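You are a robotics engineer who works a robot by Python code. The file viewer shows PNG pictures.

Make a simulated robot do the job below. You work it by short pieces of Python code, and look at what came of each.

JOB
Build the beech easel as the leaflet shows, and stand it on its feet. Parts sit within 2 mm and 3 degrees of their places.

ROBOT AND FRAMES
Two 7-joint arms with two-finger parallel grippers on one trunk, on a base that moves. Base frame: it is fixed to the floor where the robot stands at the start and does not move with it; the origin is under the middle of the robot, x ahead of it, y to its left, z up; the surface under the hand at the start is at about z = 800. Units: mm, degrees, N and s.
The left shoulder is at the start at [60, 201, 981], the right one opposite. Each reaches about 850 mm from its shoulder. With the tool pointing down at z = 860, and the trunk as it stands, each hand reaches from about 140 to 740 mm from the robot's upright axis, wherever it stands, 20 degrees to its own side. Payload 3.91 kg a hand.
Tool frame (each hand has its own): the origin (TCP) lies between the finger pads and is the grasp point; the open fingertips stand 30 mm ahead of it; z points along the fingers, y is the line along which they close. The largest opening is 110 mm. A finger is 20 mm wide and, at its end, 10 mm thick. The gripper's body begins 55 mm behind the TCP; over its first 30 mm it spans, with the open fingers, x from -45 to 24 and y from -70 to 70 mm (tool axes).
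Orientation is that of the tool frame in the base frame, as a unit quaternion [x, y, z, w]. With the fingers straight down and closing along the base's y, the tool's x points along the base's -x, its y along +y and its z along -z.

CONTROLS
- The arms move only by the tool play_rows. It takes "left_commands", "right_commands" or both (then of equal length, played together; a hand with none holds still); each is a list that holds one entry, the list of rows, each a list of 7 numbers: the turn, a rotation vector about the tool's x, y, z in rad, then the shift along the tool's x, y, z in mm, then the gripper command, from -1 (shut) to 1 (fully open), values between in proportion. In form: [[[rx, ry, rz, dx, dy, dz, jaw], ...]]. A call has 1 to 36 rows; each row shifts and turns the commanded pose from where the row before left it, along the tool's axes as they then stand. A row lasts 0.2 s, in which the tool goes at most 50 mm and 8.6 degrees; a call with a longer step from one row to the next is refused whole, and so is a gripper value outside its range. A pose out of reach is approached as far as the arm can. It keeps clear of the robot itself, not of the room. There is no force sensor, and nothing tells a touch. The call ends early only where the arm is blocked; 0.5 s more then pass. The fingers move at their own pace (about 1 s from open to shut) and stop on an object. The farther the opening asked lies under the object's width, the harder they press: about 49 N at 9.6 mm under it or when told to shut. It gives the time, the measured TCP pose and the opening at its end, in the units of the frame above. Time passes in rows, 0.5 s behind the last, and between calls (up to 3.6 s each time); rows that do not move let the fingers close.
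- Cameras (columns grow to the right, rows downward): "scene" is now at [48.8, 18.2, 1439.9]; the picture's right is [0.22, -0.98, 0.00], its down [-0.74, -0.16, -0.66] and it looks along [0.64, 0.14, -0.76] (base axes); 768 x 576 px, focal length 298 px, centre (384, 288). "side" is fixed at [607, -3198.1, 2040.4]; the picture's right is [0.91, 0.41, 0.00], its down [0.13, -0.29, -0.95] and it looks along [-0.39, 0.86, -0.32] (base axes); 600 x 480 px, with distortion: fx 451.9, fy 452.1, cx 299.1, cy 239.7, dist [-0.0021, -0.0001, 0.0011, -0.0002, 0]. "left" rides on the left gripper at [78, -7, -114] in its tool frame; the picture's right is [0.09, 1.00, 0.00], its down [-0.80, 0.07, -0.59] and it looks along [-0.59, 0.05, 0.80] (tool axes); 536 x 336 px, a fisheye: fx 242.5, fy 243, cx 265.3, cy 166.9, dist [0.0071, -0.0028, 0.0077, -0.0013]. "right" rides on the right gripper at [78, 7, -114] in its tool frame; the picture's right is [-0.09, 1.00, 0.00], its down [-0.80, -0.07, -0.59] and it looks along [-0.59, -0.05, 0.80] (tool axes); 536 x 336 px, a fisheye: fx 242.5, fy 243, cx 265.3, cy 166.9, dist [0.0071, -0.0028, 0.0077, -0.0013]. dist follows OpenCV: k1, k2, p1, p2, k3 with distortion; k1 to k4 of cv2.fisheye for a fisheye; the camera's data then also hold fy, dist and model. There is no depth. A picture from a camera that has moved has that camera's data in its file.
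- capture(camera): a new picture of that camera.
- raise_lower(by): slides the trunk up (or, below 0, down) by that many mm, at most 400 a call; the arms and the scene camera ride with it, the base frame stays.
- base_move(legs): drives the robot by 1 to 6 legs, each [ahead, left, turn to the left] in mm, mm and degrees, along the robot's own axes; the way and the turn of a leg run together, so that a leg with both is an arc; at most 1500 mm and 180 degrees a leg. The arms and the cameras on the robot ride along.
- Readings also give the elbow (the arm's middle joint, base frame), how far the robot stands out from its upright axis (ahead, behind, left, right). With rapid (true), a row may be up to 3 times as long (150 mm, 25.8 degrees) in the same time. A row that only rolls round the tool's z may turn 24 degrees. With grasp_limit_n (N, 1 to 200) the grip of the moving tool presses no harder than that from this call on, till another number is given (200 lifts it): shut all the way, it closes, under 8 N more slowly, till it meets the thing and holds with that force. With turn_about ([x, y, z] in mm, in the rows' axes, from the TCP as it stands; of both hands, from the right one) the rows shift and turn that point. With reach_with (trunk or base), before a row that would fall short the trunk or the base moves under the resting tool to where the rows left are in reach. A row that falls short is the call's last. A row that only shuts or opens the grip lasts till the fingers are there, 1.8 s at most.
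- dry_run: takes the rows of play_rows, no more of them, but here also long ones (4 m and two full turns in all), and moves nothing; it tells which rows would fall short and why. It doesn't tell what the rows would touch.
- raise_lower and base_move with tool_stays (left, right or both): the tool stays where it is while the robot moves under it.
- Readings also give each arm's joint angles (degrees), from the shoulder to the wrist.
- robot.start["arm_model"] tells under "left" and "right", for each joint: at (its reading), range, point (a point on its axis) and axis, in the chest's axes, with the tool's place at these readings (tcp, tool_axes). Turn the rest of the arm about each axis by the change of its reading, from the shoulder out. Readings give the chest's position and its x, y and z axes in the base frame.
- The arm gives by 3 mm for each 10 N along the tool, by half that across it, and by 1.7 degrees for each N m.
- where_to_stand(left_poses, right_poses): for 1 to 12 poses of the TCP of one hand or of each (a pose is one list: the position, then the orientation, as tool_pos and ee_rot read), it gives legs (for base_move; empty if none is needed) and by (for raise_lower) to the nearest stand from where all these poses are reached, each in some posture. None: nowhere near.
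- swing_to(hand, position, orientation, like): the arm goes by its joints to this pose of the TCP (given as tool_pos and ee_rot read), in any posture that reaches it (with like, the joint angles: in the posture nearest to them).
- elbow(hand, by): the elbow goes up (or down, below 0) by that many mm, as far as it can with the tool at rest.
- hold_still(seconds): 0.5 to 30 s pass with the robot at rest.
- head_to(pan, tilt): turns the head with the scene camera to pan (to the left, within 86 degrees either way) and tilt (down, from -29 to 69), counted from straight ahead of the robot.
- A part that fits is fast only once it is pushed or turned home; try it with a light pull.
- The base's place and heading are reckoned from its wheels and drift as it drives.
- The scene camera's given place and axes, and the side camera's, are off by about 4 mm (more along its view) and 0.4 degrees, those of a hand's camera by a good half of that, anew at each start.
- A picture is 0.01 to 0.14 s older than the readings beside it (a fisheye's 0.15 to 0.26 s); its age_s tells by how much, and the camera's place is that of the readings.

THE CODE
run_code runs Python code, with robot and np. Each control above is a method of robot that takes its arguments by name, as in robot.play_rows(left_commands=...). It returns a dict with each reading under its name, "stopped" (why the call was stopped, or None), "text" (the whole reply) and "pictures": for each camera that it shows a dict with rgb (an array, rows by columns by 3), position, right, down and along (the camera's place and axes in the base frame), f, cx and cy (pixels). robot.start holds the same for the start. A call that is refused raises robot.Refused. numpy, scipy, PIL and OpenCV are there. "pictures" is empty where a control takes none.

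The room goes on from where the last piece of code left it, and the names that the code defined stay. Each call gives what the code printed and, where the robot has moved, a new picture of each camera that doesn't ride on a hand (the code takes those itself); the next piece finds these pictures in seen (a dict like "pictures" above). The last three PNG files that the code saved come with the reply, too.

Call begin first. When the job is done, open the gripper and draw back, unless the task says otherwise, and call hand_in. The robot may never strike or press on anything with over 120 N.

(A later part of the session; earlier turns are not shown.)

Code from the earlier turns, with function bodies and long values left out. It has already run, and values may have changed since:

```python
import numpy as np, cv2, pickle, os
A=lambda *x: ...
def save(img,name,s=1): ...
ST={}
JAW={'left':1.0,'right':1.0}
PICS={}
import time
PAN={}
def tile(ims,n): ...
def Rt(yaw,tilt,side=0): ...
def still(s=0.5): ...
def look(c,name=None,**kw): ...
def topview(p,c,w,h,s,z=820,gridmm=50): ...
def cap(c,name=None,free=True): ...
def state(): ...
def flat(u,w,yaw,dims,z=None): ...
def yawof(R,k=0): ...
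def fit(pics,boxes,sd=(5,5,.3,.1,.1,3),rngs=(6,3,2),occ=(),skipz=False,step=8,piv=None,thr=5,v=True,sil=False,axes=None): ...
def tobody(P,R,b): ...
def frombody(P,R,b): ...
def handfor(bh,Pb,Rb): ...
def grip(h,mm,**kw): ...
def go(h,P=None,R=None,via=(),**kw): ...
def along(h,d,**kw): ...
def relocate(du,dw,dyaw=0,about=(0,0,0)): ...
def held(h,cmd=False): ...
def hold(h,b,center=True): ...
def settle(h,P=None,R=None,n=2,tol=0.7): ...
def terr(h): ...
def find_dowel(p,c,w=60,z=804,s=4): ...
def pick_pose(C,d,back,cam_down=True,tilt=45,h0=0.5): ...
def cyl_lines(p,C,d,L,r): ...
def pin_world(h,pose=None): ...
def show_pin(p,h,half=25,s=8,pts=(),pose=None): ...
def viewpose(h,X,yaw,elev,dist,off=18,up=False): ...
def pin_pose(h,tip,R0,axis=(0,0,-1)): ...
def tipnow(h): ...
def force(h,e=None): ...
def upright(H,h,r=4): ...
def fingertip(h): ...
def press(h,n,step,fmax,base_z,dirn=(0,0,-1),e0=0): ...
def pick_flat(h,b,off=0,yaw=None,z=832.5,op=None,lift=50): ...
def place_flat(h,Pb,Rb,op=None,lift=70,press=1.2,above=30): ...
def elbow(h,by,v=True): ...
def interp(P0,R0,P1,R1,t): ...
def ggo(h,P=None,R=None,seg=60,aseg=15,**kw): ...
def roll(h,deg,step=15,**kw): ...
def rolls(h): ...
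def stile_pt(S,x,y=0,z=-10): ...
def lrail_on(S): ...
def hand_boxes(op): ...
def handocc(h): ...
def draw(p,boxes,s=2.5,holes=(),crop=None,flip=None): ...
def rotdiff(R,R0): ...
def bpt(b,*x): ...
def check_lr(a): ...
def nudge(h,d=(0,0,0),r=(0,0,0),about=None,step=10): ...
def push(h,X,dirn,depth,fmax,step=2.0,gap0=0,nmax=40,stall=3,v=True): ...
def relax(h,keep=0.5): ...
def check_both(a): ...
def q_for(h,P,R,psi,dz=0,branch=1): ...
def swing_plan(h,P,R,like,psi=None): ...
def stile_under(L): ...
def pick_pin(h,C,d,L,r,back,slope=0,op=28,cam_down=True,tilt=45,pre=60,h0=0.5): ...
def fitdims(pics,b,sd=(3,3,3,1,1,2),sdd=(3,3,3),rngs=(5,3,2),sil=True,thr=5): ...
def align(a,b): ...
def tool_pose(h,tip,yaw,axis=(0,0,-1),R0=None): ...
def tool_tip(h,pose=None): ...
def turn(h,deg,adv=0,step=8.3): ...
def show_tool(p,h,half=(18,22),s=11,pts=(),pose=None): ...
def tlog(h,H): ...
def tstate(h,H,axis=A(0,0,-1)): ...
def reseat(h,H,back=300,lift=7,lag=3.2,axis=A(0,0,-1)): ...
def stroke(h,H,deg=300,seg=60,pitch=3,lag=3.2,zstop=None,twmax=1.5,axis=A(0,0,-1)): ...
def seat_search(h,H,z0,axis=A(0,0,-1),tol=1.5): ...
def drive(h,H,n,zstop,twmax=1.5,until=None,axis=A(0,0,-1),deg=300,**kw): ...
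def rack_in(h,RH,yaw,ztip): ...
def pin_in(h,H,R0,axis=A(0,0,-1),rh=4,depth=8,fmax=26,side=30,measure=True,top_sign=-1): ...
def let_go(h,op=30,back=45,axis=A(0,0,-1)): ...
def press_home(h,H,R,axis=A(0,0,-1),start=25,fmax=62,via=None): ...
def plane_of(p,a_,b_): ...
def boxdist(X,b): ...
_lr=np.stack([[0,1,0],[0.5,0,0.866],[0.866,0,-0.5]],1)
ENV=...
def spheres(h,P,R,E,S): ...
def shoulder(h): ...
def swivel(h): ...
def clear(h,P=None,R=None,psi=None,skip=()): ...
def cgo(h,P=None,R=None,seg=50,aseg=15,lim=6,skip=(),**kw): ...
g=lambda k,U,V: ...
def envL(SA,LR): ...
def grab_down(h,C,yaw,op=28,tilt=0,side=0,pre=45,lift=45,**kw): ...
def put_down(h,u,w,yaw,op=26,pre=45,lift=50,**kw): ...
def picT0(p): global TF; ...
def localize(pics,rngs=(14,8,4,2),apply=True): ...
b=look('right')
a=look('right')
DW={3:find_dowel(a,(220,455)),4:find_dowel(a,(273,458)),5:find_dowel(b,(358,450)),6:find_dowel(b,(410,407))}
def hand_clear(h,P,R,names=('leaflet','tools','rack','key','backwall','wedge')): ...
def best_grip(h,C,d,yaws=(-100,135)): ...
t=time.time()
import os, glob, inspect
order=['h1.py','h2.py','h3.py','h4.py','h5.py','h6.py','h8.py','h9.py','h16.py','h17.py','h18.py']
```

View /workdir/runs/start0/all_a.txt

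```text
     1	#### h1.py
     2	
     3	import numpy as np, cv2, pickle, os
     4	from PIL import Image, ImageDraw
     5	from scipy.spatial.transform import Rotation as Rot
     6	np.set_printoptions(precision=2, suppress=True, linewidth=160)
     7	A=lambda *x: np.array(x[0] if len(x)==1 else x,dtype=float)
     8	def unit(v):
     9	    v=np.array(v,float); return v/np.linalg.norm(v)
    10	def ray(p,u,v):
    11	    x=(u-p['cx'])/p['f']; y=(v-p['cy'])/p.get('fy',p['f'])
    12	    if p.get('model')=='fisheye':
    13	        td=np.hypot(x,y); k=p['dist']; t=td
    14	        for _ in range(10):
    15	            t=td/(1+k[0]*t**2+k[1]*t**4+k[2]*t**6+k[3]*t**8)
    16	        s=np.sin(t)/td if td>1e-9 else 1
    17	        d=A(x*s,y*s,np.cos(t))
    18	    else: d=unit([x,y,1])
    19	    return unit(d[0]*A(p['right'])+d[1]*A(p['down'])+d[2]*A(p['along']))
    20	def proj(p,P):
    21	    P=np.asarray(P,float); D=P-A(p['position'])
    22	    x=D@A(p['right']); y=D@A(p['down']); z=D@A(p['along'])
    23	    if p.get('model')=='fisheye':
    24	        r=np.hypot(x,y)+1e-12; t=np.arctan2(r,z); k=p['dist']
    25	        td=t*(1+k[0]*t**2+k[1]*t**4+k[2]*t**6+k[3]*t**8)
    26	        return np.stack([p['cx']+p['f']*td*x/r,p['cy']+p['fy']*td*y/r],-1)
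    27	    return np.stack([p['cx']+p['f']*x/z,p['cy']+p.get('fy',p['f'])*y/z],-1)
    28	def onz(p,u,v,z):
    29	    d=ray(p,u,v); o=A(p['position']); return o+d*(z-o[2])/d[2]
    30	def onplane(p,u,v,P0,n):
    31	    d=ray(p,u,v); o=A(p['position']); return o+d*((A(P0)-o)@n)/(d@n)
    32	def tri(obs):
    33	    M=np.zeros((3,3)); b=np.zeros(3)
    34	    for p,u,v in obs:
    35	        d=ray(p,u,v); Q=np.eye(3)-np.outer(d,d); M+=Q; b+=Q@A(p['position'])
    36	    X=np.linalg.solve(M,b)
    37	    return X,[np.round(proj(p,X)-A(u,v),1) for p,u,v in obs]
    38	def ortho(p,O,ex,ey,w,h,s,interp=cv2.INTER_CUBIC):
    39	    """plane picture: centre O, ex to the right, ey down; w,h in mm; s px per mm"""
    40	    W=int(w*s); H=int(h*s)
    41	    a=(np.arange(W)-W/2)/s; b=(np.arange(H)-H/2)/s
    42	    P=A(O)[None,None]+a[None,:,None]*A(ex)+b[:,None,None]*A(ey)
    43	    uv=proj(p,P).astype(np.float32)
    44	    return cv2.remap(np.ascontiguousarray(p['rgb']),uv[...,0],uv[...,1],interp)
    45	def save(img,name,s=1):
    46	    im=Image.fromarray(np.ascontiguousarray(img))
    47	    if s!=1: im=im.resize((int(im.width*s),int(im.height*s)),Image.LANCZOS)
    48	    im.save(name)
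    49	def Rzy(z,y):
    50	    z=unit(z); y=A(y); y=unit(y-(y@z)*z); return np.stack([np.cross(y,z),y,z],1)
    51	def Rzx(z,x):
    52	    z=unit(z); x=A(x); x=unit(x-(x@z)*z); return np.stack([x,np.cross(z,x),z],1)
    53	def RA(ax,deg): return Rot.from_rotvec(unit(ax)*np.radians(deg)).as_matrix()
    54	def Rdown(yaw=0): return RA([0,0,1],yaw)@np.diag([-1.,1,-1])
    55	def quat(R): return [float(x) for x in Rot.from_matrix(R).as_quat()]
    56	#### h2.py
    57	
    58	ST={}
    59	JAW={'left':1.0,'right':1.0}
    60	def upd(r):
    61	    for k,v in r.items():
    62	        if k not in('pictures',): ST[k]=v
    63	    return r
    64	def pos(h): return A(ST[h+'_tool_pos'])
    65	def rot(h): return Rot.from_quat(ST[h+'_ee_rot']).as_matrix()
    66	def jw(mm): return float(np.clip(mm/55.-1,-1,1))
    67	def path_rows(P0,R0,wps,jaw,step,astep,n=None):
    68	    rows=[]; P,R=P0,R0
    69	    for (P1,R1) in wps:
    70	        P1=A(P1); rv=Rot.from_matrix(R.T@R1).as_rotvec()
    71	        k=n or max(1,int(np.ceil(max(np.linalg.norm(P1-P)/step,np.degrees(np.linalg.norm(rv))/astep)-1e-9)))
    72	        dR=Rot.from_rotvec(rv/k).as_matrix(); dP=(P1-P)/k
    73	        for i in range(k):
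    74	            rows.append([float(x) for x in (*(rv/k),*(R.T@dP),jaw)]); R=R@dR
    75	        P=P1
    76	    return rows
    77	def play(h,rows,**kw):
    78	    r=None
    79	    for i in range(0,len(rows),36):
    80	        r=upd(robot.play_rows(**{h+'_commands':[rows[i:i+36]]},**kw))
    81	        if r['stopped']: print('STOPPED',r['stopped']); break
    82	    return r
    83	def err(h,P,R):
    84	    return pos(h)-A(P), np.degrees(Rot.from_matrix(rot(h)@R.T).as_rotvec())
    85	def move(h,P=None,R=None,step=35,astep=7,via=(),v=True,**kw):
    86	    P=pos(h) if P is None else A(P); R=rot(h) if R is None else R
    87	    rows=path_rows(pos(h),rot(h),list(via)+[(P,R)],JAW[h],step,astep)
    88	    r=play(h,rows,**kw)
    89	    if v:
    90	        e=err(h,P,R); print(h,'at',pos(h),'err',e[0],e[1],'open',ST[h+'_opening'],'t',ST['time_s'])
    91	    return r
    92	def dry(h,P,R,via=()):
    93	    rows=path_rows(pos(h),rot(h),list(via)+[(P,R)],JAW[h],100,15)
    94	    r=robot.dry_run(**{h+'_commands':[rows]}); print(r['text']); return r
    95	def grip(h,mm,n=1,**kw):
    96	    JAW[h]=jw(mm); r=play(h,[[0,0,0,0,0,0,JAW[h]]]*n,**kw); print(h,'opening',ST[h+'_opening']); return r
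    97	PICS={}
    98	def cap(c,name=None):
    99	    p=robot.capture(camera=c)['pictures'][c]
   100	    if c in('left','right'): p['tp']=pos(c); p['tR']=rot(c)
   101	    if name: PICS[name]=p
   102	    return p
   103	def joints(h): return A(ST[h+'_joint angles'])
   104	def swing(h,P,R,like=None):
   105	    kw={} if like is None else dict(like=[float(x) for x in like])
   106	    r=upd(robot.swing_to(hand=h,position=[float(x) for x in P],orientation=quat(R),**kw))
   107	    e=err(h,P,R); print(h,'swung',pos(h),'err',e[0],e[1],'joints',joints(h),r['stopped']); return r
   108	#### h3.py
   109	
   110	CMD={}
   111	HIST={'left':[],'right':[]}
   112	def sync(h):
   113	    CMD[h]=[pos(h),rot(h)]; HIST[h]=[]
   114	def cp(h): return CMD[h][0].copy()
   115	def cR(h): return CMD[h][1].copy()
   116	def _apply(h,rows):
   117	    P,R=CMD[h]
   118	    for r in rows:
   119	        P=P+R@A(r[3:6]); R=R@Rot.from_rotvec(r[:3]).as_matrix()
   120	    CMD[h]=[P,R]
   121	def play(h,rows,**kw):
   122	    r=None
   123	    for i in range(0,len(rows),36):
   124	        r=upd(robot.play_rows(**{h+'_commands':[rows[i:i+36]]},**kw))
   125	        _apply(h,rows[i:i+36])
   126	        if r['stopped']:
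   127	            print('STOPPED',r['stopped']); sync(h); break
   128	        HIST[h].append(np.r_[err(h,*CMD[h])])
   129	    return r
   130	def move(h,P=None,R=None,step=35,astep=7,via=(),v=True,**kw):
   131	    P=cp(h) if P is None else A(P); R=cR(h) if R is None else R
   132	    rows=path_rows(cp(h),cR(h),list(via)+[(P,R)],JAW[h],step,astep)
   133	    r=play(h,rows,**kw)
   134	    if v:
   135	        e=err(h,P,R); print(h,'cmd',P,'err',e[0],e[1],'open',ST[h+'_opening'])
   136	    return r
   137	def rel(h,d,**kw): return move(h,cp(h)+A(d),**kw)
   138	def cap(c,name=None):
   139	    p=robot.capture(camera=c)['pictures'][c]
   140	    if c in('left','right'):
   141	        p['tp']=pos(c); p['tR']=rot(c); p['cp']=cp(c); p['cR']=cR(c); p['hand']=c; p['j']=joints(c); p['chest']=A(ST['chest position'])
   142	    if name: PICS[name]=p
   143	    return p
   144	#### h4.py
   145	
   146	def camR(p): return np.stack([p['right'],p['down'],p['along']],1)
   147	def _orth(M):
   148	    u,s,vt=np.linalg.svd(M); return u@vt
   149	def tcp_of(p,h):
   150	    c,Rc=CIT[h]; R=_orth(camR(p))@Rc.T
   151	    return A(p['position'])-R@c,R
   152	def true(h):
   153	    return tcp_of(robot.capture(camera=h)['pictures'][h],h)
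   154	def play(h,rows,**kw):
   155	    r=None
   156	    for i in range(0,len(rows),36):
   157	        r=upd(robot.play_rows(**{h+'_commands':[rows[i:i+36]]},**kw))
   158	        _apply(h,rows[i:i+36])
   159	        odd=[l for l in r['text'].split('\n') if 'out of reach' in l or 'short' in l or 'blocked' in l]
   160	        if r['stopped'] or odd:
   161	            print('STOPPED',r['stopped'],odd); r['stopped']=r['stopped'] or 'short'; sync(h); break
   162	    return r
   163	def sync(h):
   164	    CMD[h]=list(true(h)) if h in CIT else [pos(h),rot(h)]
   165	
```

View /workdir/runs/start0/all_b.txt

```text
     1	#### h5.py
     2	
     3	from scipy.optimize import least_squares
     4	from scipy import ndimage as ndi
     5	def avgpose(p):
     6	    h=p['hand']; P1,R1=tcp_of(p,h)
     7	    Ps=[P1,p['tp']]; Rs=[R1,p['tR']]
     8	    return np.mean(Ps,0),Rot.from_matrix(Rs).mean().as_matrix()
     9	def withpose(p,P,R,h=None,cal=None):
    10	    c,Rc=(cal or CAL)[h or p['hand']]; q=dict(p); q['position']=P+R@c; M=R@Rc
    11	    q['right'],q['down'],q['along']=M[:,0],M[:,1],M[:,2]; q['P']=P; q['R']=R; return q
    12	def gray(p):
    13	    if 'lg' not in p: p['lg']=np.log(p['rgb'].astype(np.float32)@np.float32([.55,.35,.10])+12)
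    14	    return p['lg']
    15	def samp(p,X,img=None):
    16	    uv=proj(p,X); g=gray(p) if img is None else img
    17	    return ndi.map_coordinates(g,[uv[...,1],uv[...,0]],order=1,mode='nearest')
    18	def basis(n):
    19	    n=unit(n); a=np.cross(n,[0,1,0]) if abs(n[1])<0.9 else np.cross(n,[1,0,0]); a=unit(a); return a,np.cross(n,a)
    20	def find_hole(p,C,r,n=(0,0,1),search=5,sign=1):
    21	    a,b=basis(n); C=A(C); th=np.linspace(0,2*np.pi,32,endpoint=False); dirs=np.cos(th)[:,None]*a+np.sin(th)[:,None]*b
    22	    g=np.arange(-search,search+.01,0.5); G=(g[:,None,None]*a+g[None,:,None]*b).reshape(-1,3)
    23	    w=max(0.8,r*0.22)
    24	    d=sign*(samp(p,C+G[:,None]+dirs*(r+w))-samp(p,C+G[:,None]+dirs*(r-w)))
    25	    sc=np.sign(d)*np.sqrt(np.abs(d)); i=sc.mean(1).argmax(); C=C+G[i]; q=sc.mean(1)[i]; rr=r
    26	    for it in range(2):
    27	        t=np.arange(-1.5,1.51,0.15)+rr
    28	        pr=sign*(samp(p,C+dirs[:,None]*(t[None,:,None]+.5))-samp(p,C+dirs[:,None]*(t[None,:,None]-.5)))
    29	        ww=np.maximum(pr-0.6*pr.max(1,keepdims=True),0)+1e-9; e=(ww*t).sum(1)/ww.sum(1); wt=np.sqrt(np.clip(pr.max(1),0,0.25))
    30	        M=np.c_[np.cos(th),np.sin(th),np.ones(32)]; w2=wt.copy()
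    31	        for k in range(3):
    32	            x=np.linalg.lstsq(M*w2[:,None],e*w2,rcond=None)[0]; w2=wt/np.sqrt(1+((e-M@x)/.3)**2)
    33	        C=C+x[0]*a+x[1]*b; rr=float(np.clip(x[2],r*0.6,r*1.4))
    34	    return C,rr,q
    35	def mark(im,pts,col=(0,255,0),k=4):
    36	    im=Image.fromarray(np.ascontiguousarray(im)); d=ImageDraw.Draw(im)
    37	    for u,v in pts: d.line([u-k,v,u+k,v],fill=col); d.line([u,v-k,u,v+k],fill=col)
    38	    return np.array(im)
    39	def tile(ims,n):
    40	    H=max(i.shape[0] for i in ims); W=max(i.shape[1] for i in ims)
    41	    out=np.zeros((H*((len(ims)+n-1)//n),W*min(n,len(ims)),3),np.uint8)
    42	    for k,i in enumerate(ims): out[k//n*H:k//n*H+i.shape[0],k%n*W:k%n*W+i.shape[1]]=i
    43	    return out
    44	def Rt(yaw,tilt,side=0):
    45	    return RA([0,0,1],yaw)@RA([0,1,0],-tilt)@RA([1,0,0],side)@Rdown(0)
    46	def reach(h,P,R,via=()):
    47	    rows=path_rows(cp(h),cR(h),list(via)+[(P,R)],JAW[h],100,15)
    48	    t=robot.dry_run(**{h+'_commands':[rows]})['text']
    49	    return t.startswith('every row is in reach'),t
    50	def still(s=0.5): return upd(robot.hold_still(seconds=s))
    51	#### h8.py
    52	
    53	AM=robot.start['arm_model']
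    54	def _rot(a,t):
    55	    K=np.array([[0,-a[2],a[1]],[a[2],0,-a[0]],[-a[1],a[0],0]]); return np.eye(3)+np.sin(t)*K+(1-np.cos(t))*K@K
    56	class Arm:
    57	    def __init__(s,h):
    58	        m=AM[h]; s.h=h; s.at=A(m['at']); s.rg=A(m['range']); s.ax=np.array([unit(a) for a in m['axis']]); s.pt=A(m['point'])
    59	        s.S=s.pt[1]; s.E=s.pt[3]; s.W=s.pt[5]; s.T=A(m['tcp']); s.R=_orth(A(m['tool_axes']).T)
    60	        s.l1=np.linalg.norm(s.E-s.S); s.l2=np.linalg.norm(s.W-s.E); s.wt=s.R.T@(s.W-s.T)
    61	    def fk(s,q):
    62	        d=np.radians(A(q)-s.at); R=np.eye(3); Rs=[]
    63	        for i in range(7): R=R@_rot(s.ax[i],d[i]); Rs.append(R)
    64	        E=s.S+Rs[2]@(s.E-s.S); W=E+Rs[3]@(s.W-s.E); return E,W,W+Rs[6]@(s.T-s.W),Rs[6]@s.R
    65	    def dec(s,R,i):
    66	        a,b,c=s.ax[i:i+3]; p=c; q=R@c; out=[]
    67	        ab=a@b; al=(ab*(b@p)-a@q)/(ab*ab-1); be=(ab*(a@q)-b@p)/(ab*ab-1); cr=np.cross(a,b)
    68	        g2=(1-al*al-be*be-2*al*be*ab)/(cr@cr); g=np.sqrt(max(g2,0))
    69	        def ang(w,u,v):
    70	            u=u-w*(w@u); v=v-w*(w@v); return np.arctan2(w@np.cross(u,v),u@v)
    71	        for sg in(1,-1):
    72	            z=al*a+be*b+sg*g*cr; t2=ang(b,p,z); t1=ang(a,z,q); M=(_rot(a,t1)@_rot(b,t2)).T@R; t3=ang(c,b,M@b)
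    73	            qq=(np.degrees([t1,t2,t3])+s.at[i:i+3]+180)%360-180
    74	            out.append(qq)
    75	        return out
    76	    def ik(s,P,R,ch=None,psis=range(-100,101,10)):
    77	        """all postures: (least margin, psi, q, elbow in base)"""
    78	        C,Rc=ch or chest(); Pl=Rc.T@(A(P)-C); Rl=Rc.T@R; W=Pl+Rl@s.wt; v=W-s.S; L=np.linalg.norm(v)
    79	        if L>s.l1+s.l2-0.5: return []
    80	        bend=np.degrees(np.arccos(np.clip((L*L-s.l1**2-s.l2**2)/(2*s.l1*s.l2),-1,1)))
    81	        b0=np.degrees(np.arccos(unit(s.E-s.S)@unit(s.W-s.E))); q4=s.at[3]+bend-b0
    82	        R4=_rot(s.ax[3],np.radians(q4-s.at[3])); W0=s.E+R4@(s.W-s.E)-s.S; E0=s.E-s.S
    83	        fr=lambda u,e:np.stack([unit(u),unit(e-unit(u)*(unit(u)@e)),np.cross(unit(u),unit(e-unit(u)*(unit(u)@e)))],1)
    84	        F0=fr(W0,E0); out=[]; sg=-1 if s.h=='left' else 1
    85	        for psi in psis:
    86	            R3=_rot(unit(v),sg*np.radians(psi))@fr(v,A(0,0,1))@F0.T
    87	            for qa in s.dec(R3,0):
    88	                for qb in s.dec((R3@R4).T@Rl@s.R.T,4):
    89	                    q=np.r_[qa,q4,qb]; m=np.minimum(q-s.rg[:,0],s.rg[:,1]-q).min()
    90	                    if m>0: out.append((m,psi,q,C+Rc@(s.S+R3@E0)))
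    91	        return sorted(out,key=lambda t:-t[0])
    92	def chest(): return A(ST['chest position']),_orth(A(ST['chest axes']).T)
    93	ARM={h:Arm(h) for h in('left','right')}
    94	def ikrep(h,P,R,ch=None,n=1,psis=range(-20,91,10)):
    95	    L=[t for t in ARM[h].ik(P,R,ch,psis) if abs(t[2][2])<100]
    96	    if not L: return h+' none'
    97	    return ' | '.join('%s m%.0f psi%d %s el%s'%(h[0],t[0],t[1],np.round(t[2]).astype(int),np.round(t[3]).astype(int)) for t in L[:n])
    98	TY=4.7
    99	EU=RA([0,0,1],TY)@A(1,0,0); EW=RA([0,0,1],TY)@A(0,1,0); EZ=A(0,0,1)
   100	#### h9.py
   101	
   102	TF={'R':RA([0,0,1],4.7),'O':A(391,-363,0)}
   103	def toT(P): return TF['R'].T@(A(P)-TF['O'])
   104	def frT(P): return TF['R']@A(P)+TF['O']
   105	RAWST={}
   106	def upd(r):
   107	    for k,v in r.items():
   108	        if k!='pictures': RAWST[k]=v
   109	    ST.update(RAWST)
   110	    for h in('left','right'):
   111	        ST[h+'_tool_pos']=toT(RAWST[h+'_tool_pos']); ST[h+'_elbow']=toT(RAWST[h+'_elbow'])
   112	        ST[h+'_ee_rot']=Rot.from_matrix(TF['R'].T@Rot.from_quat(RAWST[h+'_ee_rot']).as_matrix()).as_quat()
   113	    ST['chest position']=toT(RAWST['chest position']); ST['chest axes']=A(RAWST['chest axes'])@TF['R']
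   114	    x,y,a=RAWST['robot x, y, heading']; ST['robot x, y, heading']=np.r_[toT([x,y,0])[:2],a-np.degrees(np.arctan2(TF['R'][1,0],TF['R'][0,0]))]
   115	    return r
   116	def picT(p):
   117	    q=dict(p); q['position']=toT(p['position'])
   118	    for k in('right','down','along'): q[k]=TF['R'].T@A(p[k])
   119	    if 'P' in q: q['P']=toT(p['P']); q['R']=TF['R'].T@p['R']
   120	    return q
   121	def getpic(c): return picT(robot.capture(camera=c)['pictures'][c])
   122	def true(h): return tcp_of(getpic(h),h)
   123	def cap(c,name=None,free=True):
   124	    p=getpic(c)
   125	    if c in('left','right'):
   126	        p.update(tp=pos(c),tR=rot(c),cp=cp(c),cR=cR(c),hand=c,op=ST[c+'_opening'])
   127	        P,R=avgpose(p); p['avg']=(P,R)
   128	        if free and np.linalg.norm(P-cp(c))<2.5 and len(HIST[c])>3:
   129	            P=P*.7+cp(c)*.3
   130	        p=withpose(p,P,R)
   131	    if name: PICS[name]=p
   132	    return p
   133	def swing(h,P,R,like=None):
   134	    kw={} if like is None else dict(like=[float(x) for x in like])
   135	    r=upd(robot.swing_to(hand=h,position=[float(x) for x in frT(P)],orientation=quat(TF['R']@R),**kw)); still(); sync(h)
   136	    e=err(h,P,R); print(h,'swung',pos(h),'err',e[0],'joints',joints(h),r['stopped']); return r
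   137	def state():
   138	    for h in('left','right'): print(h,pos(h),'z',rot(h)[:,2],'x',rot(h)[:,0],'op',ST[h+'_opening'],'q',joints(h),'el',ST[h+'_elbow'])
   139	    print('robot',ST['robot x, y, heading'],'chest z',ST['chest position'][2],'t',ST['time_s'])
   140	
```

View /workdir/runs/start0/all_c.txt

```text
     1	#### h16.py
     2	
     3	def push(h,X,dirn,depth,fmax,step=2.0,gap0=0,nmax=40,stall=3,v=True):
     4	    """push the point X (riding with the tool) along dirn by up to depth; the give of the arm is fed forward"""
     5	    dirn=unit(dirn); P0,R0=cp(h),cR(h); Pm0,Rm0=meas(h); xt=Rm0.T@(A(X)-Pm0); arm=R0@xt
     6	    Ct=R0@np.diag([.15,.15,.3])@R0.T
     7	    def defl(F):
     8	        th=1.7*np.cross(arm,F*dirn)/1000; dT=Ct@(F*dirn); return dT,th,(dT+np.cross(np.radians(th),arm))@dirn
     9	    c=defl(1.)[2]; s=0; got=0; F=0; log=[]; hist=[]
    10	    for i in range(nmax):
    11	        s+=step; Fn=max(0,F+(step/c*0.5 if F>6 else 0)); dT,th,ax=defl(Fn)
    12	        Pc=P0+dirn*(s-ax)+dT; Rc=rv(th)@R0
    13	        r=play(h,path_rows(cp(h),cR(h),[(Pc,Rc)],JAW[h],20,4)); still()
    14	        Pm,Rm=meas(h); D=Pm+Rm@xt-A(X); got=D@dirn; F=max(0,(s-got)/c); lat=D-dirn*got
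    15	        log.append('%.1f:%dN'%(gap0-got if gap0 else got,F)); hist.append((got,F))
    16	        if r['stopped'] or F>fmax or got>=depth: break
    17	    if v: print('push',' '.join(log),'| lat',lat,'rot',rotdiff(Rm,Rm0))
    18	    PUSH.update(P0=P0,R0=R0,dirn=dirn,got=got,F=F)
    19	    return got,F
    20	PUSH={}
    21	def relax(h,keep=0.5):
    22	    play(h,path_rows(cp(h),cR(h),[(PUSH['P0']+PUSH['dirn']*(PUSH['got']+keep),PUSH['R0'])],JAW[h],5,4)); still()
    23	#### h17.py
    24	
    25	def swing_plan(h,P,R,like,psi=None):
    26	    L=ARM[h].ik(P,R,None,range(-40,91,5) if psi is None else [psi]); t=min(L,key=lambda t:np.abs(t[2]-A(like)).sum()); q1=t[2]; q0=joints(h); C,Rc=chest(); pts=[]
    27	    for s in np.linspace(0,1,21):
    28	        E,W,T,Rr=ARM[h].fk(q0+(q1-q0)*s); pts.append([C+Rc@x for x in(E,W,T+Rr[:,2]*30,T+Rr@A(78,0,-114))])
    29	    pts=np.array(pts); print('to q',q1.round(),'margin %.0f'%t[0])
    30	    for k,n in enumerate(('elbow','wrist','tip','cam')): print('  ',n,pts[:,k].min(0).round(),pts[:,k].max(0).round())
    31	    return q1
    32	#### h18.py
    33	
    34	TOOL={}
    35	def align(a,b):
    36	    cr=np.cross(a,b); n=np.linalg.norm(cr)
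    37	    return np.eye(3) if n<1e-9 else Rot.from_rotvec(cr/n*np.arctan2(n,a@b)).as_matrix()
    38	def tool_pose(h,tip,yaw,axis=(0,0,-1),R0=None):
    39	    t,ax=TOOL[h]; R=(Rt(yaw,0) if R0 is None else R0)@align(ax,A(0,0,1)); return A(tip)-R@t,R
    40	def tool_tip(h,pose=None):
    41	    P,R=pose or meas(h); return P+R@TOOL[h][0]
    42	def turn(h,deg,adv=0,step=8.3):
    43	    """turn about the held tool's own axis (clockwise seen from the hand), advancing by adv"""
    44	    t,ax=TOOL[h]; n=int(np.ceil(abs(deg)/step)); r=ax*np.radians(deg/n); d=t-Rot.from_rotvec(r).as_matrix()@t+ax*adv/n
    45	    res=play(h,[[float(x) for x in(*r,*d,JAW[h])]]*n)
    46	    if res['stopped']: raise RuntimeError('turn stopped')
    47	def show_tool(p,h,half=(18,22),s=11,pts=(),pose=None):
    48	    P,R=pose or ((p['P'],p['R']) if p.get('hand')==h else meas(h)); t,ax=TOOL[h]; T=P+R@t; d=R@ax; n=unit(np.cross(d,T-p['position']))
    49	    return zoom(p,T,half,s,pts=[T]+list(pts),lines=[(T+n*k*3.2,T-d*40+n*k*3.2) for k in(1,-1)],up=None if p.get('hand')==h else (0,0,1))
    50	
    51	def gray(p):
    52	    if 'g2' not in p: p['g2']=p['rgb'].astype(np.float32)@np.float32([.55,.35,.10])
    53	    return p['g2']
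    54	def find_hole(p,C,r,n=(0,0,1),search=5,sign=1):
    55	    a,b=basis(n); C=A(C); th=np.linspace(0,2*np.pi,32,endpoint=False); dirs=np.cos(th)[:,None]*a+np.sin(th)[:,None]*b
    56	    g=np.arange(-search,search+.01,0.5); G=(g[:,None,None]*a+g[None,:,None]*b).reshape(-1,3)
    57	    w=max(1.0,r*0.25)
    58	    d=sign*np.log((samp(p,C+G[:,None]+dirs*(r+w))+10)/(samp(p,C+G[:,None]+dirs*(r-w))+10))
    59	    sc=np.sign(d)*np.sqrt(np.abs(d)); i=sc.mean(1).argmax(); C=C+G[i]; q=sc.mean(1)[i]; rr=r
    60	    for it in range(3):
    61	        t=np.arange(-1.5,1.51,0.15)+rr
    62	        pr=sign*(samp(p,C+dirs[:,None]*(t[None,:,None]+.5))-samp(p,C+dirs[:,None]*(t[None,:,None]-.5)))
    63	        ww=np.maximum(pr-0.6*pr.max(1,keepdims=True),0)+1e-9; e=(ww*t).sum(1)/ww.sum(1); wt=np.sqrt(np.clip(pr.max(1),1e-3,12))
    64	        M=np.c_[np.cos(th),np.sin(th),np.ones(32)]; w2=wt.copy()
    65	        for k in range(3):
    66	            x=np.linalg.lstsq(M*w2[:,None],e*w2,rcond=None)[0]; w2=wt/np.sqrt(1+((e-M@x)/.3)**2)
    67	        C=C+x[0]*a+x[1]*b; rr=float(np.clip(x[2],r*0.7,r*1.3))
    68	    return C,rr,q
    69	def hand_boxes(op):
    70	    """rough boxes (lo,hi) of the gripper in its tool frame"""
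    71	    o=op/2
    72	    return [(A(-12,o-1,-12),A(12,o+12,32)),(A(-12,-o-12,-12),A(12,-o+1,32)),(A(-14,o-1,-60),A(14,o+22,-5)),(A(-14,-o-22,-60),A(14,-o+1,-5)),(A(-47,-78,-140),A(33,78,-52))]
    73	def seg_hits(o,X,lo,hi):
    74	    d=X-o; d=np.where(np.abs(d)<1e-9,1e-9,d); t1=(lo-o)/d; t2=
```

```python
import types
names=[k for k,v in list(globals().items()) if isinstance(v,types.FunctionType)]
src=''.join(open(f).read() for f in glob.glob('h*.py'))
miss=[n for n in names if 'def '+n+'(' not in src and n+'=lambda' not in src]
print(miss)
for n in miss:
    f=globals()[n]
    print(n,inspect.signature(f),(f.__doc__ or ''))
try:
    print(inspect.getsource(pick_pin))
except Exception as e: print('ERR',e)
still(); state()
p=cap('scene'); save(p['rgb'],'a.png',1.6)
print(ST['text'])
```

```text
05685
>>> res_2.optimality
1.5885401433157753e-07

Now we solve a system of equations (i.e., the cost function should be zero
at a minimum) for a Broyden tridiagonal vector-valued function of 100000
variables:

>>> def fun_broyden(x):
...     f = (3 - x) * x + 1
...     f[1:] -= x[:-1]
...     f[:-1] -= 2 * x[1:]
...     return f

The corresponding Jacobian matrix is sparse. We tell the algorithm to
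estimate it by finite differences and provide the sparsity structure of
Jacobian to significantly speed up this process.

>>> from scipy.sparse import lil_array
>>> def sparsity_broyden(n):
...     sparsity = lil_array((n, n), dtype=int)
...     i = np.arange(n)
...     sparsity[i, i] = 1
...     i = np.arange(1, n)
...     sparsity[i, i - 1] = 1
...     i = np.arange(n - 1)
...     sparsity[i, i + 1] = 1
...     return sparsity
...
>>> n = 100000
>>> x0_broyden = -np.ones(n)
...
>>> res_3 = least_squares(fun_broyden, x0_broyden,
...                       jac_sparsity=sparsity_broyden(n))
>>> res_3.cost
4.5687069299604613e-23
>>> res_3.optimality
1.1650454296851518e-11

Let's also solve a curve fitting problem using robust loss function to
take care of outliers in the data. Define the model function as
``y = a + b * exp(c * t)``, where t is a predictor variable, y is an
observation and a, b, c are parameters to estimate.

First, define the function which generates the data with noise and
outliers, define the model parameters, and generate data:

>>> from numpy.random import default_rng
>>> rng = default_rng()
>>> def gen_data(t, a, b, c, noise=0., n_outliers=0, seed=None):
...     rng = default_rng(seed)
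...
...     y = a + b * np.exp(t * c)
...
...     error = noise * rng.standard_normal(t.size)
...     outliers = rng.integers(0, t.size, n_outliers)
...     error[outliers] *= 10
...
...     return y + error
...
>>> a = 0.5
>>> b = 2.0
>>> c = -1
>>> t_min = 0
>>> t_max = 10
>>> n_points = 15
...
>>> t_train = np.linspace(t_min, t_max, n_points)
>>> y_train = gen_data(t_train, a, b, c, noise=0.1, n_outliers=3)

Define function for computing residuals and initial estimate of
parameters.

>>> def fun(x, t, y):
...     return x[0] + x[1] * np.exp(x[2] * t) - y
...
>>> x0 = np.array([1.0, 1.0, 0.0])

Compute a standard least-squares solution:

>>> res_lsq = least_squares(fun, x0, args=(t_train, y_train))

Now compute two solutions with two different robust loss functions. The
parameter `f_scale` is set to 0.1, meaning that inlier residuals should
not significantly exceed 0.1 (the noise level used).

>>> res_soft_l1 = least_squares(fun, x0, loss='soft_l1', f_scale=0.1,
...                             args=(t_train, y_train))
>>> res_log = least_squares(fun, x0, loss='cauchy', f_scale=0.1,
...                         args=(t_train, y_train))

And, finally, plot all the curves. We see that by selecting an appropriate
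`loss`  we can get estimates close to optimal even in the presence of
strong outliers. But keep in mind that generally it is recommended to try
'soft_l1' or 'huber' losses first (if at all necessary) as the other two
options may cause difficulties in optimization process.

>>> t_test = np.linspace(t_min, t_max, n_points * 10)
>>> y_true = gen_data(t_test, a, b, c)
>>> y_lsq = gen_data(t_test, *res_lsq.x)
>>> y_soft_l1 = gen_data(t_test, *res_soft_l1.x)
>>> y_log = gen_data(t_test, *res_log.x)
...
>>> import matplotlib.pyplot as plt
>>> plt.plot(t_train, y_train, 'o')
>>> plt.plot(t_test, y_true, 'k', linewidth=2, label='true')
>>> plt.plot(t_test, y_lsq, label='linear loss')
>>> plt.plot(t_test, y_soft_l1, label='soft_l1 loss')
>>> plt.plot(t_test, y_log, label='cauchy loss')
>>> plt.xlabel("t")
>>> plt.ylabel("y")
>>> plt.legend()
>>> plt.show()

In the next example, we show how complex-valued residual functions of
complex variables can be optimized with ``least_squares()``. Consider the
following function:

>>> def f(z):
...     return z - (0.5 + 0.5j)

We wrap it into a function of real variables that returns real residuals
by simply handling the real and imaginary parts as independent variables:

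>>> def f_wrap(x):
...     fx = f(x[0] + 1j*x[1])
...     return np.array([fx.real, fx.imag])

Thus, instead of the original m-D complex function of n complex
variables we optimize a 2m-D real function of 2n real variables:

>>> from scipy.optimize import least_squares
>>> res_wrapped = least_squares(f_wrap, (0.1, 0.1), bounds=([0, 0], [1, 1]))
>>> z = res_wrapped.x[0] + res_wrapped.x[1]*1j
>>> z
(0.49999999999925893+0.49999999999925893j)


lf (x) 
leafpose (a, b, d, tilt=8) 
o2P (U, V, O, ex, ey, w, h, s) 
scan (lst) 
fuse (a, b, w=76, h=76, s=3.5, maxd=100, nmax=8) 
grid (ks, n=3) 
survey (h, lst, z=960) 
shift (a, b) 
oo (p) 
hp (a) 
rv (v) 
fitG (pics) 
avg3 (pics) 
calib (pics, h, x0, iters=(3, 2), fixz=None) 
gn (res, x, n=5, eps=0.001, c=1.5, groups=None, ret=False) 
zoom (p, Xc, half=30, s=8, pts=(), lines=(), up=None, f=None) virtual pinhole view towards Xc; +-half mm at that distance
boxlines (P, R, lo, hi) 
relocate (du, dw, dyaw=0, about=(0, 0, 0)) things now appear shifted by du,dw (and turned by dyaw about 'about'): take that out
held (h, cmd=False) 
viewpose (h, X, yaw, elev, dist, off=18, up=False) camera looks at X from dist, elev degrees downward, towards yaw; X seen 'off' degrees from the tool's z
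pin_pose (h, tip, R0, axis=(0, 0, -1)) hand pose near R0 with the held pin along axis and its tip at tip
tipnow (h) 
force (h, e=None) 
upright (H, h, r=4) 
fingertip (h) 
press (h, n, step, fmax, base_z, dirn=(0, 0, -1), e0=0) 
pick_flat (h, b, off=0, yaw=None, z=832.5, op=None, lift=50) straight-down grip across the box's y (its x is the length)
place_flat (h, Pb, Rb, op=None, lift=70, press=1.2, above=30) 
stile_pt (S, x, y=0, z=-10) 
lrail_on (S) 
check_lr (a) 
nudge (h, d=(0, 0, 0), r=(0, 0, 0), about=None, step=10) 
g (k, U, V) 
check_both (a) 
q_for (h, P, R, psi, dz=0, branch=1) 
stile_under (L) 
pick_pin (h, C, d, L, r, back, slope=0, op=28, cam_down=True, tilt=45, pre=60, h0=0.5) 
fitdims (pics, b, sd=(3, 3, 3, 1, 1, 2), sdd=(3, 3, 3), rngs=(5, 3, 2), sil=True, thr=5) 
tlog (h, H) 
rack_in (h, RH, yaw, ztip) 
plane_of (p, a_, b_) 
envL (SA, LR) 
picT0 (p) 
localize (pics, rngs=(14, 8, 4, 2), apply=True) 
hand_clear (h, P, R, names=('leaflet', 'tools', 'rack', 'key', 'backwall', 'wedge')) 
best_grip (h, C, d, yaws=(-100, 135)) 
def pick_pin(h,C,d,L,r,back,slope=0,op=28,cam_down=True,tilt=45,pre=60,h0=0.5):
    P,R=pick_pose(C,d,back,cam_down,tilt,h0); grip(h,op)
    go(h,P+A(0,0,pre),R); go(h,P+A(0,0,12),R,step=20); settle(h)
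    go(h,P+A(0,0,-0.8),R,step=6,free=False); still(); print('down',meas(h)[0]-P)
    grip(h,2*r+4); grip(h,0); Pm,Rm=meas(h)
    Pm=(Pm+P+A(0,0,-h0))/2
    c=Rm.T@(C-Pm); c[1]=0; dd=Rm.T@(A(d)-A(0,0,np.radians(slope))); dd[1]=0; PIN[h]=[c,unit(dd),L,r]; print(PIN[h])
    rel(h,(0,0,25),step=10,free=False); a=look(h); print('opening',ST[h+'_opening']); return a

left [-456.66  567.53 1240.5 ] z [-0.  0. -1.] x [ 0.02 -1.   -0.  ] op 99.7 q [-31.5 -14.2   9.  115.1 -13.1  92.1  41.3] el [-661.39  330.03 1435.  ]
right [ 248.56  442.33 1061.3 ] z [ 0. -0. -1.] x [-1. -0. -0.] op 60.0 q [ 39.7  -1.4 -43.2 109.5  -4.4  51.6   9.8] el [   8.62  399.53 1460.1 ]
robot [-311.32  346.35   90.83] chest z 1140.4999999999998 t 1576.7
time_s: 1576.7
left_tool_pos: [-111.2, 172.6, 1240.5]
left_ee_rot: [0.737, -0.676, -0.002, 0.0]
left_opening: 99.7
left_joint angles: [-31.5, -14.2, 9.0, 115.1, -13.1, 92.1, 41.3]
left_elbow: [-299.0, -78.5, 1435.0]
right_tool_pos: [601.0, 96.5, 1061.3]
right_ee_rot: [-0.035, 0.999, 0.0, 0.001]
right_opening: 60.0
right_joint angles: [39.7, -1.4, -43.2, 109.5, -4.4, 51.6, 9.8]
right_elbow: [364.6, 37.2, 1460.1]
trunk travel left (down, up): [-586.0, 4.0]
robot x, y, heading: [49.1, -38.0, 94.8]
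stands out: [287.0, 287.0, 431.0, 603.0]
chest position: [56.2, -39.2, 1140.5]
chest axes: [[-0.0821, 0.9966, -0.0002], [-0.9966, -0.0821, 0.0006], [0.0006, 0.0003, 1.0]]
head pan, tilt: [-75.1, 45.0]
at 1577 s; pictures: scene, side, a.png
```

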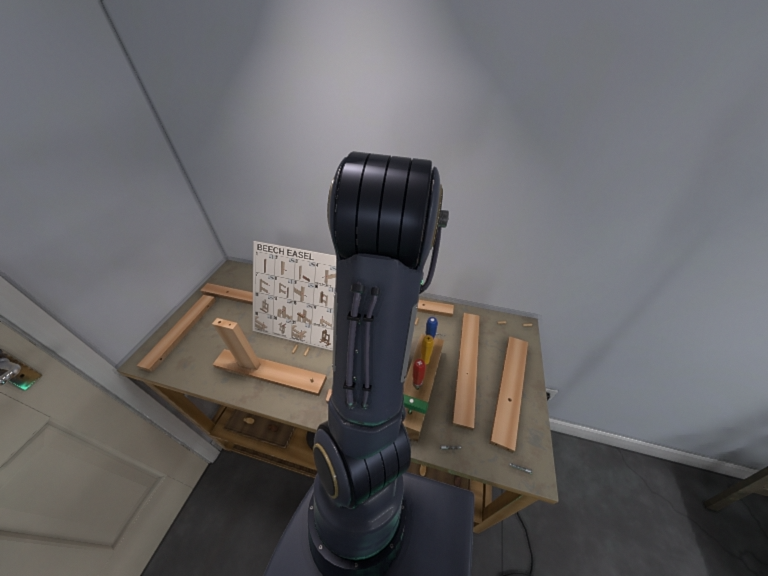

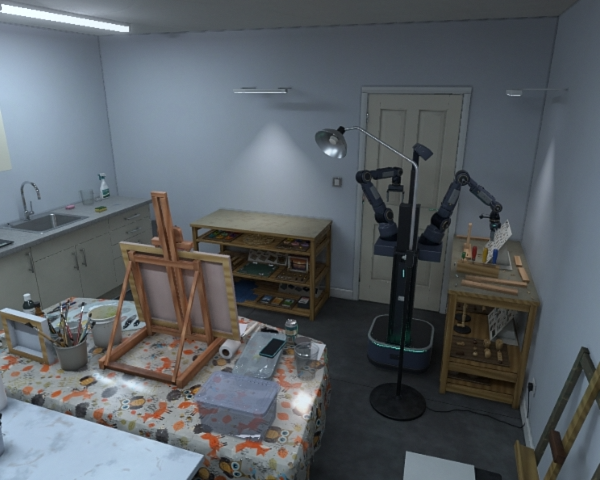

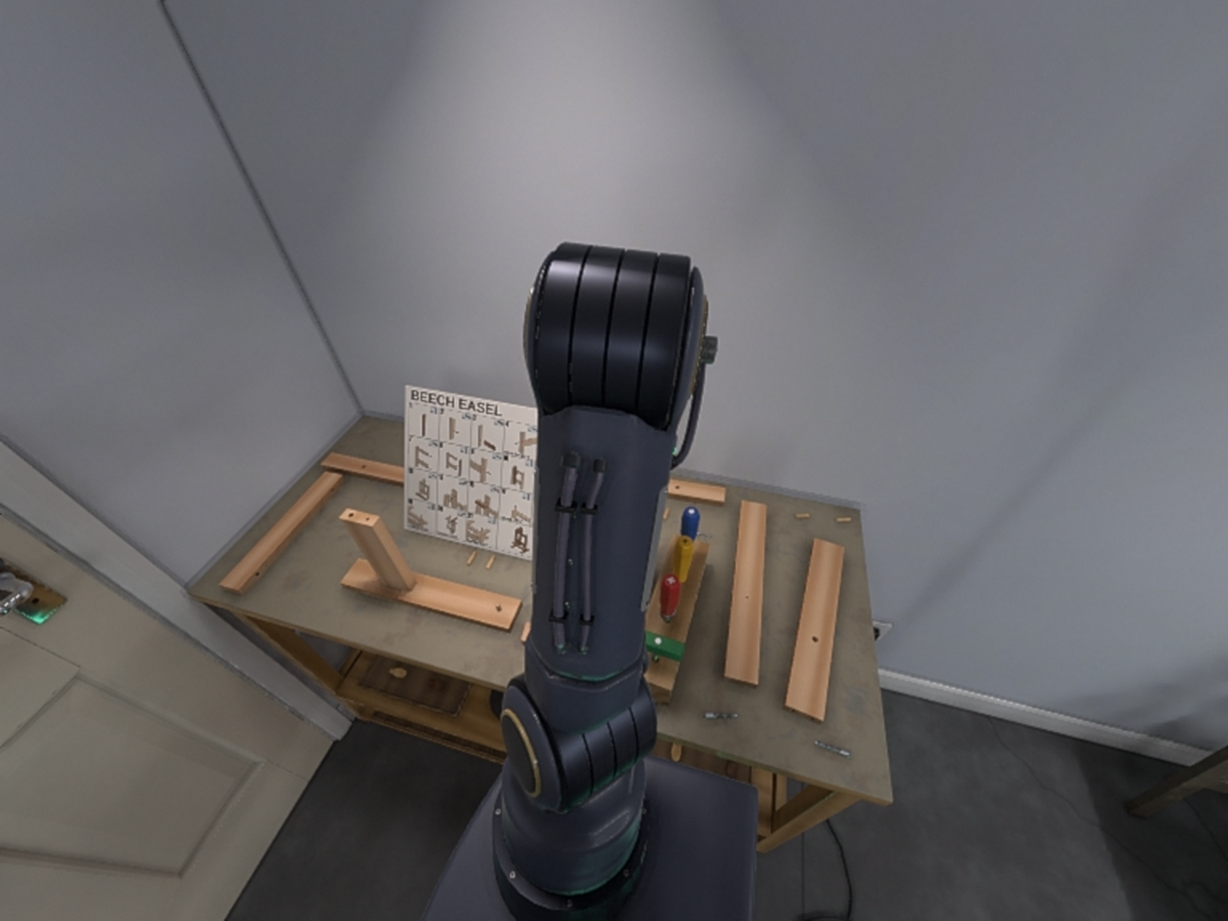

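```python
L=['gn','zoom','relocate','held','viewpose','pin_pose','tipnow','force','upright','fingertip','pick_flat','place_flat','stile_pt','lrail_on','check_lr','nudge','check_both','q_for','stile_under','fitdims','rack_in','envL','localize','hand_clear','best_grip']
open('all_d.txt','w').write(''.join(inspect.getsource(globals()[n]) for n in L))
print(list(PICS.keys())); print(DW); print(list(ENV.keys())); print([f for f in sorted(os.listdir('.')) if f.endswith('.png')])
print(JAW)
```

```text
['lf0', 'lf1', 'lf2', 's1']
{3: (array([224.11, 454.79, 804.  ]), array([ 0.26, -0.96,  0.  ]), np.float64(29.500888093829907)), 4: (array([276.16, 458.15, 804.  ]), array([ 0.49, -0.87,  0.  ]), np.float64(28.170435068574495)), 5: (array([362.42, 450.43, 804.  ]), array([0.32, 0.95, 0.  ]), np.float64(29.234304857283423)), 6: (array([414.68, 407.26, 804.  ]), array([ 1.  , -0.08,  0.  ]), np.float64(29.348028827412545))}
['leaflet', 'wedge', 'backwall', 'leftwall', 'rack', 'key', 'tools', 'lamp', 'handle', 'stileA', 'lrail']
['a.png', 'b.png', 'c.png', 'left.png', 'pin.png', 'right.png', 's.png']
{'left': 0.8181818181818181, 'right': 0.09090909090909083}
at 1577 s; pictures: none, as the robot has not moved
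```

View /workdir/runs/start0/all_d.txt

```text
     1	def gn(res,x,n=5,eps=1e-3,c=1.5,groups=None,ret=False):
     2	    x=np.array(x,float)
     3	    for it in range(n):
     4	        r=res(x); J=np.stack([(res(x+eps*np.eye(len(x))[k])-r)/eps for k in range(len(x))],1)
     5	        dx=np.zeros(len(x))
     6	        for _ in range(4):
     7	            w=1/np.sqrt(1+((r+J@dx)/c)**2); H=(J*w[:,None]).T@J+1e-6*np.eye(len(x)); dx=-np.linalg.solve(H,J.T@(w*r))
     8	        x=x+dx
     9	        if np.abs(dx).max()<5e-3: break
    10	    return x,res(x),np.sqrt(np.diag(np.linalg.inv(H)))
    11	def zoom(p,Xc,half=30,s=8,pts=(),lines=(),up=None,f=None):
    12	    """virtual pinhole view towards Xc; +-half mm at that distance"""
    13	    o=A(p['position']); d=unit(A(Xc)-o); 
    14	    upv=A(p['down']) if (up is None and p.get('model')=='fisheye') else (-A(p['down']) if up is None else A(up))
    15	    ey=-unit(upv-(upv@d)*d); ex=np.cross(ey,d)
    16	    hw,hh=(half,half) if np.isscalar(half) else half
    17	    im=Image.fromarray(ortho(p,Xc,ex,ey,2*hw,2*hh,s)); dr=ImageDraw.Draw(im); L=np.linalg.norm(A(Xc)-o)
    18	    def to(X):
    19	        v=A(X)-o; v=v*L/(v@d); return (v@ex*s+im.width/2,v@ey*s+im.height/2)
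    20	    for X in pts:
    21	        u,v=to(X); dr.line([u-4,v,u+4,v],fill=(0,255,255)); dr.line([u,v-4,u,v+4],fill=(0,255,255))
    22	    for a,b in lines:
    23	        n=max(2,int(np.linalg.norm(A(b)-A(a))*s/7))
    24	        for t in np.linspace(0,1,n):
    25	            u,v=to(A(a)*(1-t)+A(b)*t); dr.ellipse([u-.7,v-.7,u+.7,v+.7],fill=(0,255,0))
    26	    ZM.append((p,A(Xc),ex,ey,s,im.width,im.height)); del ZM[:-40]
    27	    return np.array(im)
    28	def relocate(du,dw,dyaw=0,about=(0,0,0)):
    29	    """things now appear shifted by du,dw (and turned by dyaw about 'about'): take that out"""
    30	    Rm=RA([0,0,1],dyaw); ab=A(about); t=ab-Rm@ab+A(du,dw,0)
    31	    TF['O']=TF['O']+TF['R']@t; TF['R']=TF['R']@Rm
    32	    f=lambda P:Rm.T@(P-t)
    33	    for h in CMD:
    34	        CMD[h]=[f(CMD[h][0]),Rm.T@CMD[h][1]]; HIST[h]=[(f(a),Rm.T@b,f(c),Rm.T@d) for a,b,c,d in HIST[h]]
    35	    upd({})
    36	def held(h,cmd=False): return frombody(*(CMD[h] if cmd else meas(h)),HELD[h])
    37	def viewpose(h,X,yaw,elev,dist,off=18,up=False):
    38	    """camera looks at X from dist, elev degrees downward, towards yaw; X seen 'off' degrees from the tool's z"""
    39	    dv=RA([0,0,1],yaw)@A(np.cos(np.radians(elev)),0,-np.sin(np.radians(elev)))
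    40	    R=Rt(yaw+180,-(90-elev+off)) if up else Rt(yaw,90-elev-off)
    41	    return A(X)-dv*dist-R@CAL[h][0],R
    42	def pin_pose(h,tip,R0,axis=(0,0,-1)):
    43	    """hand pose near R0 with the held pin along axis and its tip at tip"""
    44	    c,d,L,r=PIN[h]; a=R0@d; cr=np.cross(a,A(axis)); R=Rot.from_rotvec(unit(cr)*np.arcsin(np.linalg.norm(cr))).as_matrix()@R0 if np.linalg.norm(cr)>1e-9 else R0
    45	    return A(tip)-R@(c+d*L/2),R
    46	def tipnow(h):
    47	    C,d,L,r=pin_world(h); return C+d*L/2
    48	def force(h,e=None):
    49	    e=terr(h)[0] if e is None else e; R=cR(h); t=R.T@e; return R@(t*A(1/.15,1/.15,1/.3))
    50	def upright(H,h,r=4): return (H+A(0,0,h/2),A(0,0,1),h,r)
    51	def fingertip(h):
    52	    P,R=meas(h); return P+R[:,2]*30
    53	def pick_flat(h,b,off=0,yaw=None,z=832.5,op=None,lift=50):
    54	    """straight-down grip across the box's y (its x is the length)"""
    55	    ya=yawof(b[1]); 
    56	    if yaw is None: yaw=yawof(cR(h))+180
    57	    ya=ya+180*round((yaw-ya)/180); R=Rt(ya,0); P=b[0]+b[1][:,0]*off; P[2]=z
    58	    if op: grip(h,op)
    59	    go(h,P+A(0,0,35),R); settle(h); go(h,P,R,step=12); settle(h,P,R,n=1,tol=1.2); grip(h,0); hold(h,b)
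    60	    rel(h,(0,0,lift),step=15)
    61	def place_flat(h,Pb,Rb,op=None,lift=70,press=1.2,above=30):
    62	    P,R=handfor(HELD[h],Pb,Rb)
    63	    go(h,P+A(0,0,above),R); settle(h,n=1); go(h,P+A(0,0,-press),R,step=8,free=False); still(); b=held(h); print('placed',b[0],terr(h)[0])
    64	    grip(h,op or min(110,ST[h+'_opening']+22)); rel(h,(0,0,lift),free=False); b[0][2]=Pb[2]; return b
    65	def stile_pt(S,x,y=0,z=-10): return S[0]+S[1]@A(x,y,z)
    66	def lrail_on(S): 
    67	    R=np.stack([-S[1][:,2],-S[1][:,0],np.cross(-S[1][:,2],-S[1][:,0])],1); return stile_pt(S,-60,0,-110),R
    68	def check_lr(a):
    69	    bb=frombody(a['P'],a['R'],HELD['left'])
    70	    S2=fit([a],SA,sd=(2,2,.05,.05,.05,1),skipz=True,occ=[bb],step=5); b2=fit([a],bb,sd=(1,1,1,.5,.5,.5),rngs=(3,2),thr=3,step=4)
    71	    off=bpt(b2,-100,15,0)-stile_pt(S2,-75); print('hole - dowel foot',off,'rot',rotdiff(b2[1],lrail_on(S2)[1])); return S2,b2,off
    72	def nudge(h,d=(0,0,0),r=(0,0,0),about=None,step=10):
    73	    P,R=cp(h),cR(h); Rm=rv(A(r)); ab=P if about is None else A(about)
    74	    res=play(h,path_rows(P,R,[(ab+Rm@(P-ab)+A(d),Rm@R)],JAW[h],step,4))
    75	    if res['stopped']: raise RuntimeError('stopped')
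    76	    still()
    77	def check_both(a):
    78	    bb=frombody(a['P'],a['R'],HELD['left']); ss=frombody(a['P'],a['R'],SAh)
    79	    S2=fit([a],ss,sd=(2,2,2,.3,.3,1),occ=[bb],step=5,sil=True); b2=fit([a],bb,sd=(1,1,1,.5,.5,.5),rngs=(3,2),thr=3,step=4)
    80	    off=bpt(b2,-100,15,0)-stile_pt(S2,-75); print('hole - dowel foot',off,'rot',rotdiff(b2[1],lrail_on(S2)[1])); return S2,b2,off
    81	def q_for(h,P,R,psi,dz=0,branch=1):
    82	    C,Rc=chest(); L=[t for t in ARM[h].ik(P,R,(C+A(0,0,dz),Rc),[psi]) if abs(t[2][2])<110 and t[2][5]*branch>0]
    83	    return (np.round(L[0][2]).astype(int),np.round(L[0][3]).astype(int)) if L else None
    84	def stile_under(L): 
    85	    R=np.stack([-L[1][:,1],np.cross(-L[1][:,0],-L[1][:,1]),-L[1][:,0]],1); return box(bpt(L,-110,-60,0),R,STILE)
    86	def fitdims(pics,b,sd=(3,3,3,1,1,2),sdd=(3,3,3),rngs=(5,3,2),sil=True,thr=5):
    87	    x=np.zeros(9)
    88	    def mk(x): return [b[0]+x[:3],rv(x[3:6])@b[1],b[2]-x[6:]/2,b[3]+x[6:]/2]
    89	    for rng in rngs:
    90	        B=mk(x); obs=[]
    91	        for p in pics:
    92	            E=box_pts(B[1].T@(p['position']-B[0]),B[2],B[3],4)
    93	            if sil: E=E[E[:,6]>0]
    94	            X=E[:,:3]@B[1].T+B[0]; ok=visible(p,X); uv,n,o2=edge_search(p,X,E[:,3:6]@B[1].T,rng,thr); ok&=o2
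    95	            obs.append((p,(E[ok,:3]-B[2])/(B[3]-B[2]),uv[ok],n[ok]))
    96	        def res(x):
    97	            B=mk(x); return np.concatenate([((proj(p,(B[2]+U*(B[3]-B[2]))@B[1].T+B[0])-uv)*n).sum(1)/.5 for p,U,uv,n in obs]+[x/np.r_[sd,sdd]])
    98	        x,r,s=gn(res,x,n=3,c=1)
    99	    B=mk(x); print('fitdims',x,'dims',B[3]-B[2],'P',B[0],'yaw %.1f'%yawof(B[1]),'med %.2f'%(.5*np.median(np.abs(r)))); return B
   100	def rack_in(h,RH,yaw,ztip):
   101	    P,R=tool_pose(h,RH+A(0,0,6),yaw); go(h,P,R,step=10); settle(h,n=1)
   102	    go(h,P-A(0,0,16),R,step=5,free=False); still(); e=terr(h)[0]; print('lag',e)
   103	    if e[2]>3.5: raise RuntimeError('not in the hole')
   104	    go(h,P-A(0,0,RH[2]+6-ztip-8),R,step=10,free=False); still(); print('lag',terr(h)[0])
   105	    t=tool_tip(h); push(h,t,(0,0,-1),14,4,step=1.5,gap0=t[2]-800); relax(h,0)
   106	def envL(SA,LR): ENV['stileA']=SA; ENV['lrail']=LR
   107	def localize(pics,rngs=(14,8,4,2),apply=True):
   108	    b=fit(pics,LF,sd=(20,20,.05,.02,.02,2),rngs=rngs,step=6,thr=8); d=b[0]-LF[0]; dy=rotdiff(b[1],LF[1])[2]
   109	    if apply: relocate(d[0],d[1],dy,about=LF[0]*A(1,1,0))
   110	    return b
   111	def hand_clear(h,P,R,names=('leaflet','tools','rack','key','backwall','wedge')):
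   112	    W=P+R@A(0,0,-205); Sp=spheres(h,P,R,W+A(-200,0,200),W+A(-400,0,200))[15:]
   113	    return min(float((boxdist(Sp[:,:3],ENV[n])-Sp[:,3]).min()) for n in names)
   114	def best_grip(h,C,d,yaws=(-100,135)):
   115	    ya=np.degrees(np.arctan2(d[1],d[0])); out=[]
   116	    for y0 in(ya-180,ya,ya+180):
   117	        for dy in(-15,0,15):
   118	            yaw=y0+dy
   119	            if not yaws[0]<yaw<yaws[1]: continue
   120	            for tl in(-10,0,10):
   121	                R=Rt(yaw,tl); Ry=Rt(yaw,0)
   122	                for ox in(-10,0,10):
   123	                    for oy in(-18,0,18):
   124	                        P=A(C[0],C[1],801)+Ry@A(ox,oy,0)-R[:,2]*30
   125	                        c=hand_clear(h,P,R)
   126	                        if c<10: continue
   127	                        for sl in((0,0),(-.5,0),(.3,0)):
   128	                            cc=min([c]+[hand_clear(h,P+A(sl[0]*z,sl[1]*z,z),R) for z in(50,100,150,200,250)])
   129	                            out.append((round(min(cc,22)-abs(dy)*.15-abs(tl)*.1-abs(ox)*.15-abs(oy)*.15-abs(sl[0]),1),round(cc),round(yaw),dy,tl,ox,oy,sl))
   130	    return sorted(out,reverse=True)[:3]
   131	
```

```python
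print(list(PAN.keys()),[v.shape for v in PAN.values()][:2])
ks=list(PAN.keys())
save(tile([PAN[k] for k in ks[:8]],4),'a.png',0.8); save(tile([PAN[k] for k in ks[8:16]],4),'b.png',0.8)
if len(ks)>16: save(tile([PAN[k] for k in ks[16:]],4),'c.png',0.8)
```

```text
[1, 2, 3, 4, 5, 6, 7, 8, 9, 10, 11, 12, 13, 14, 15, 16, 17, 18, 19, 20, 21] [(532, 532, 3), (532, 532, 3)]
at 1577 s; pictures: a.png, b.png, c.png
```

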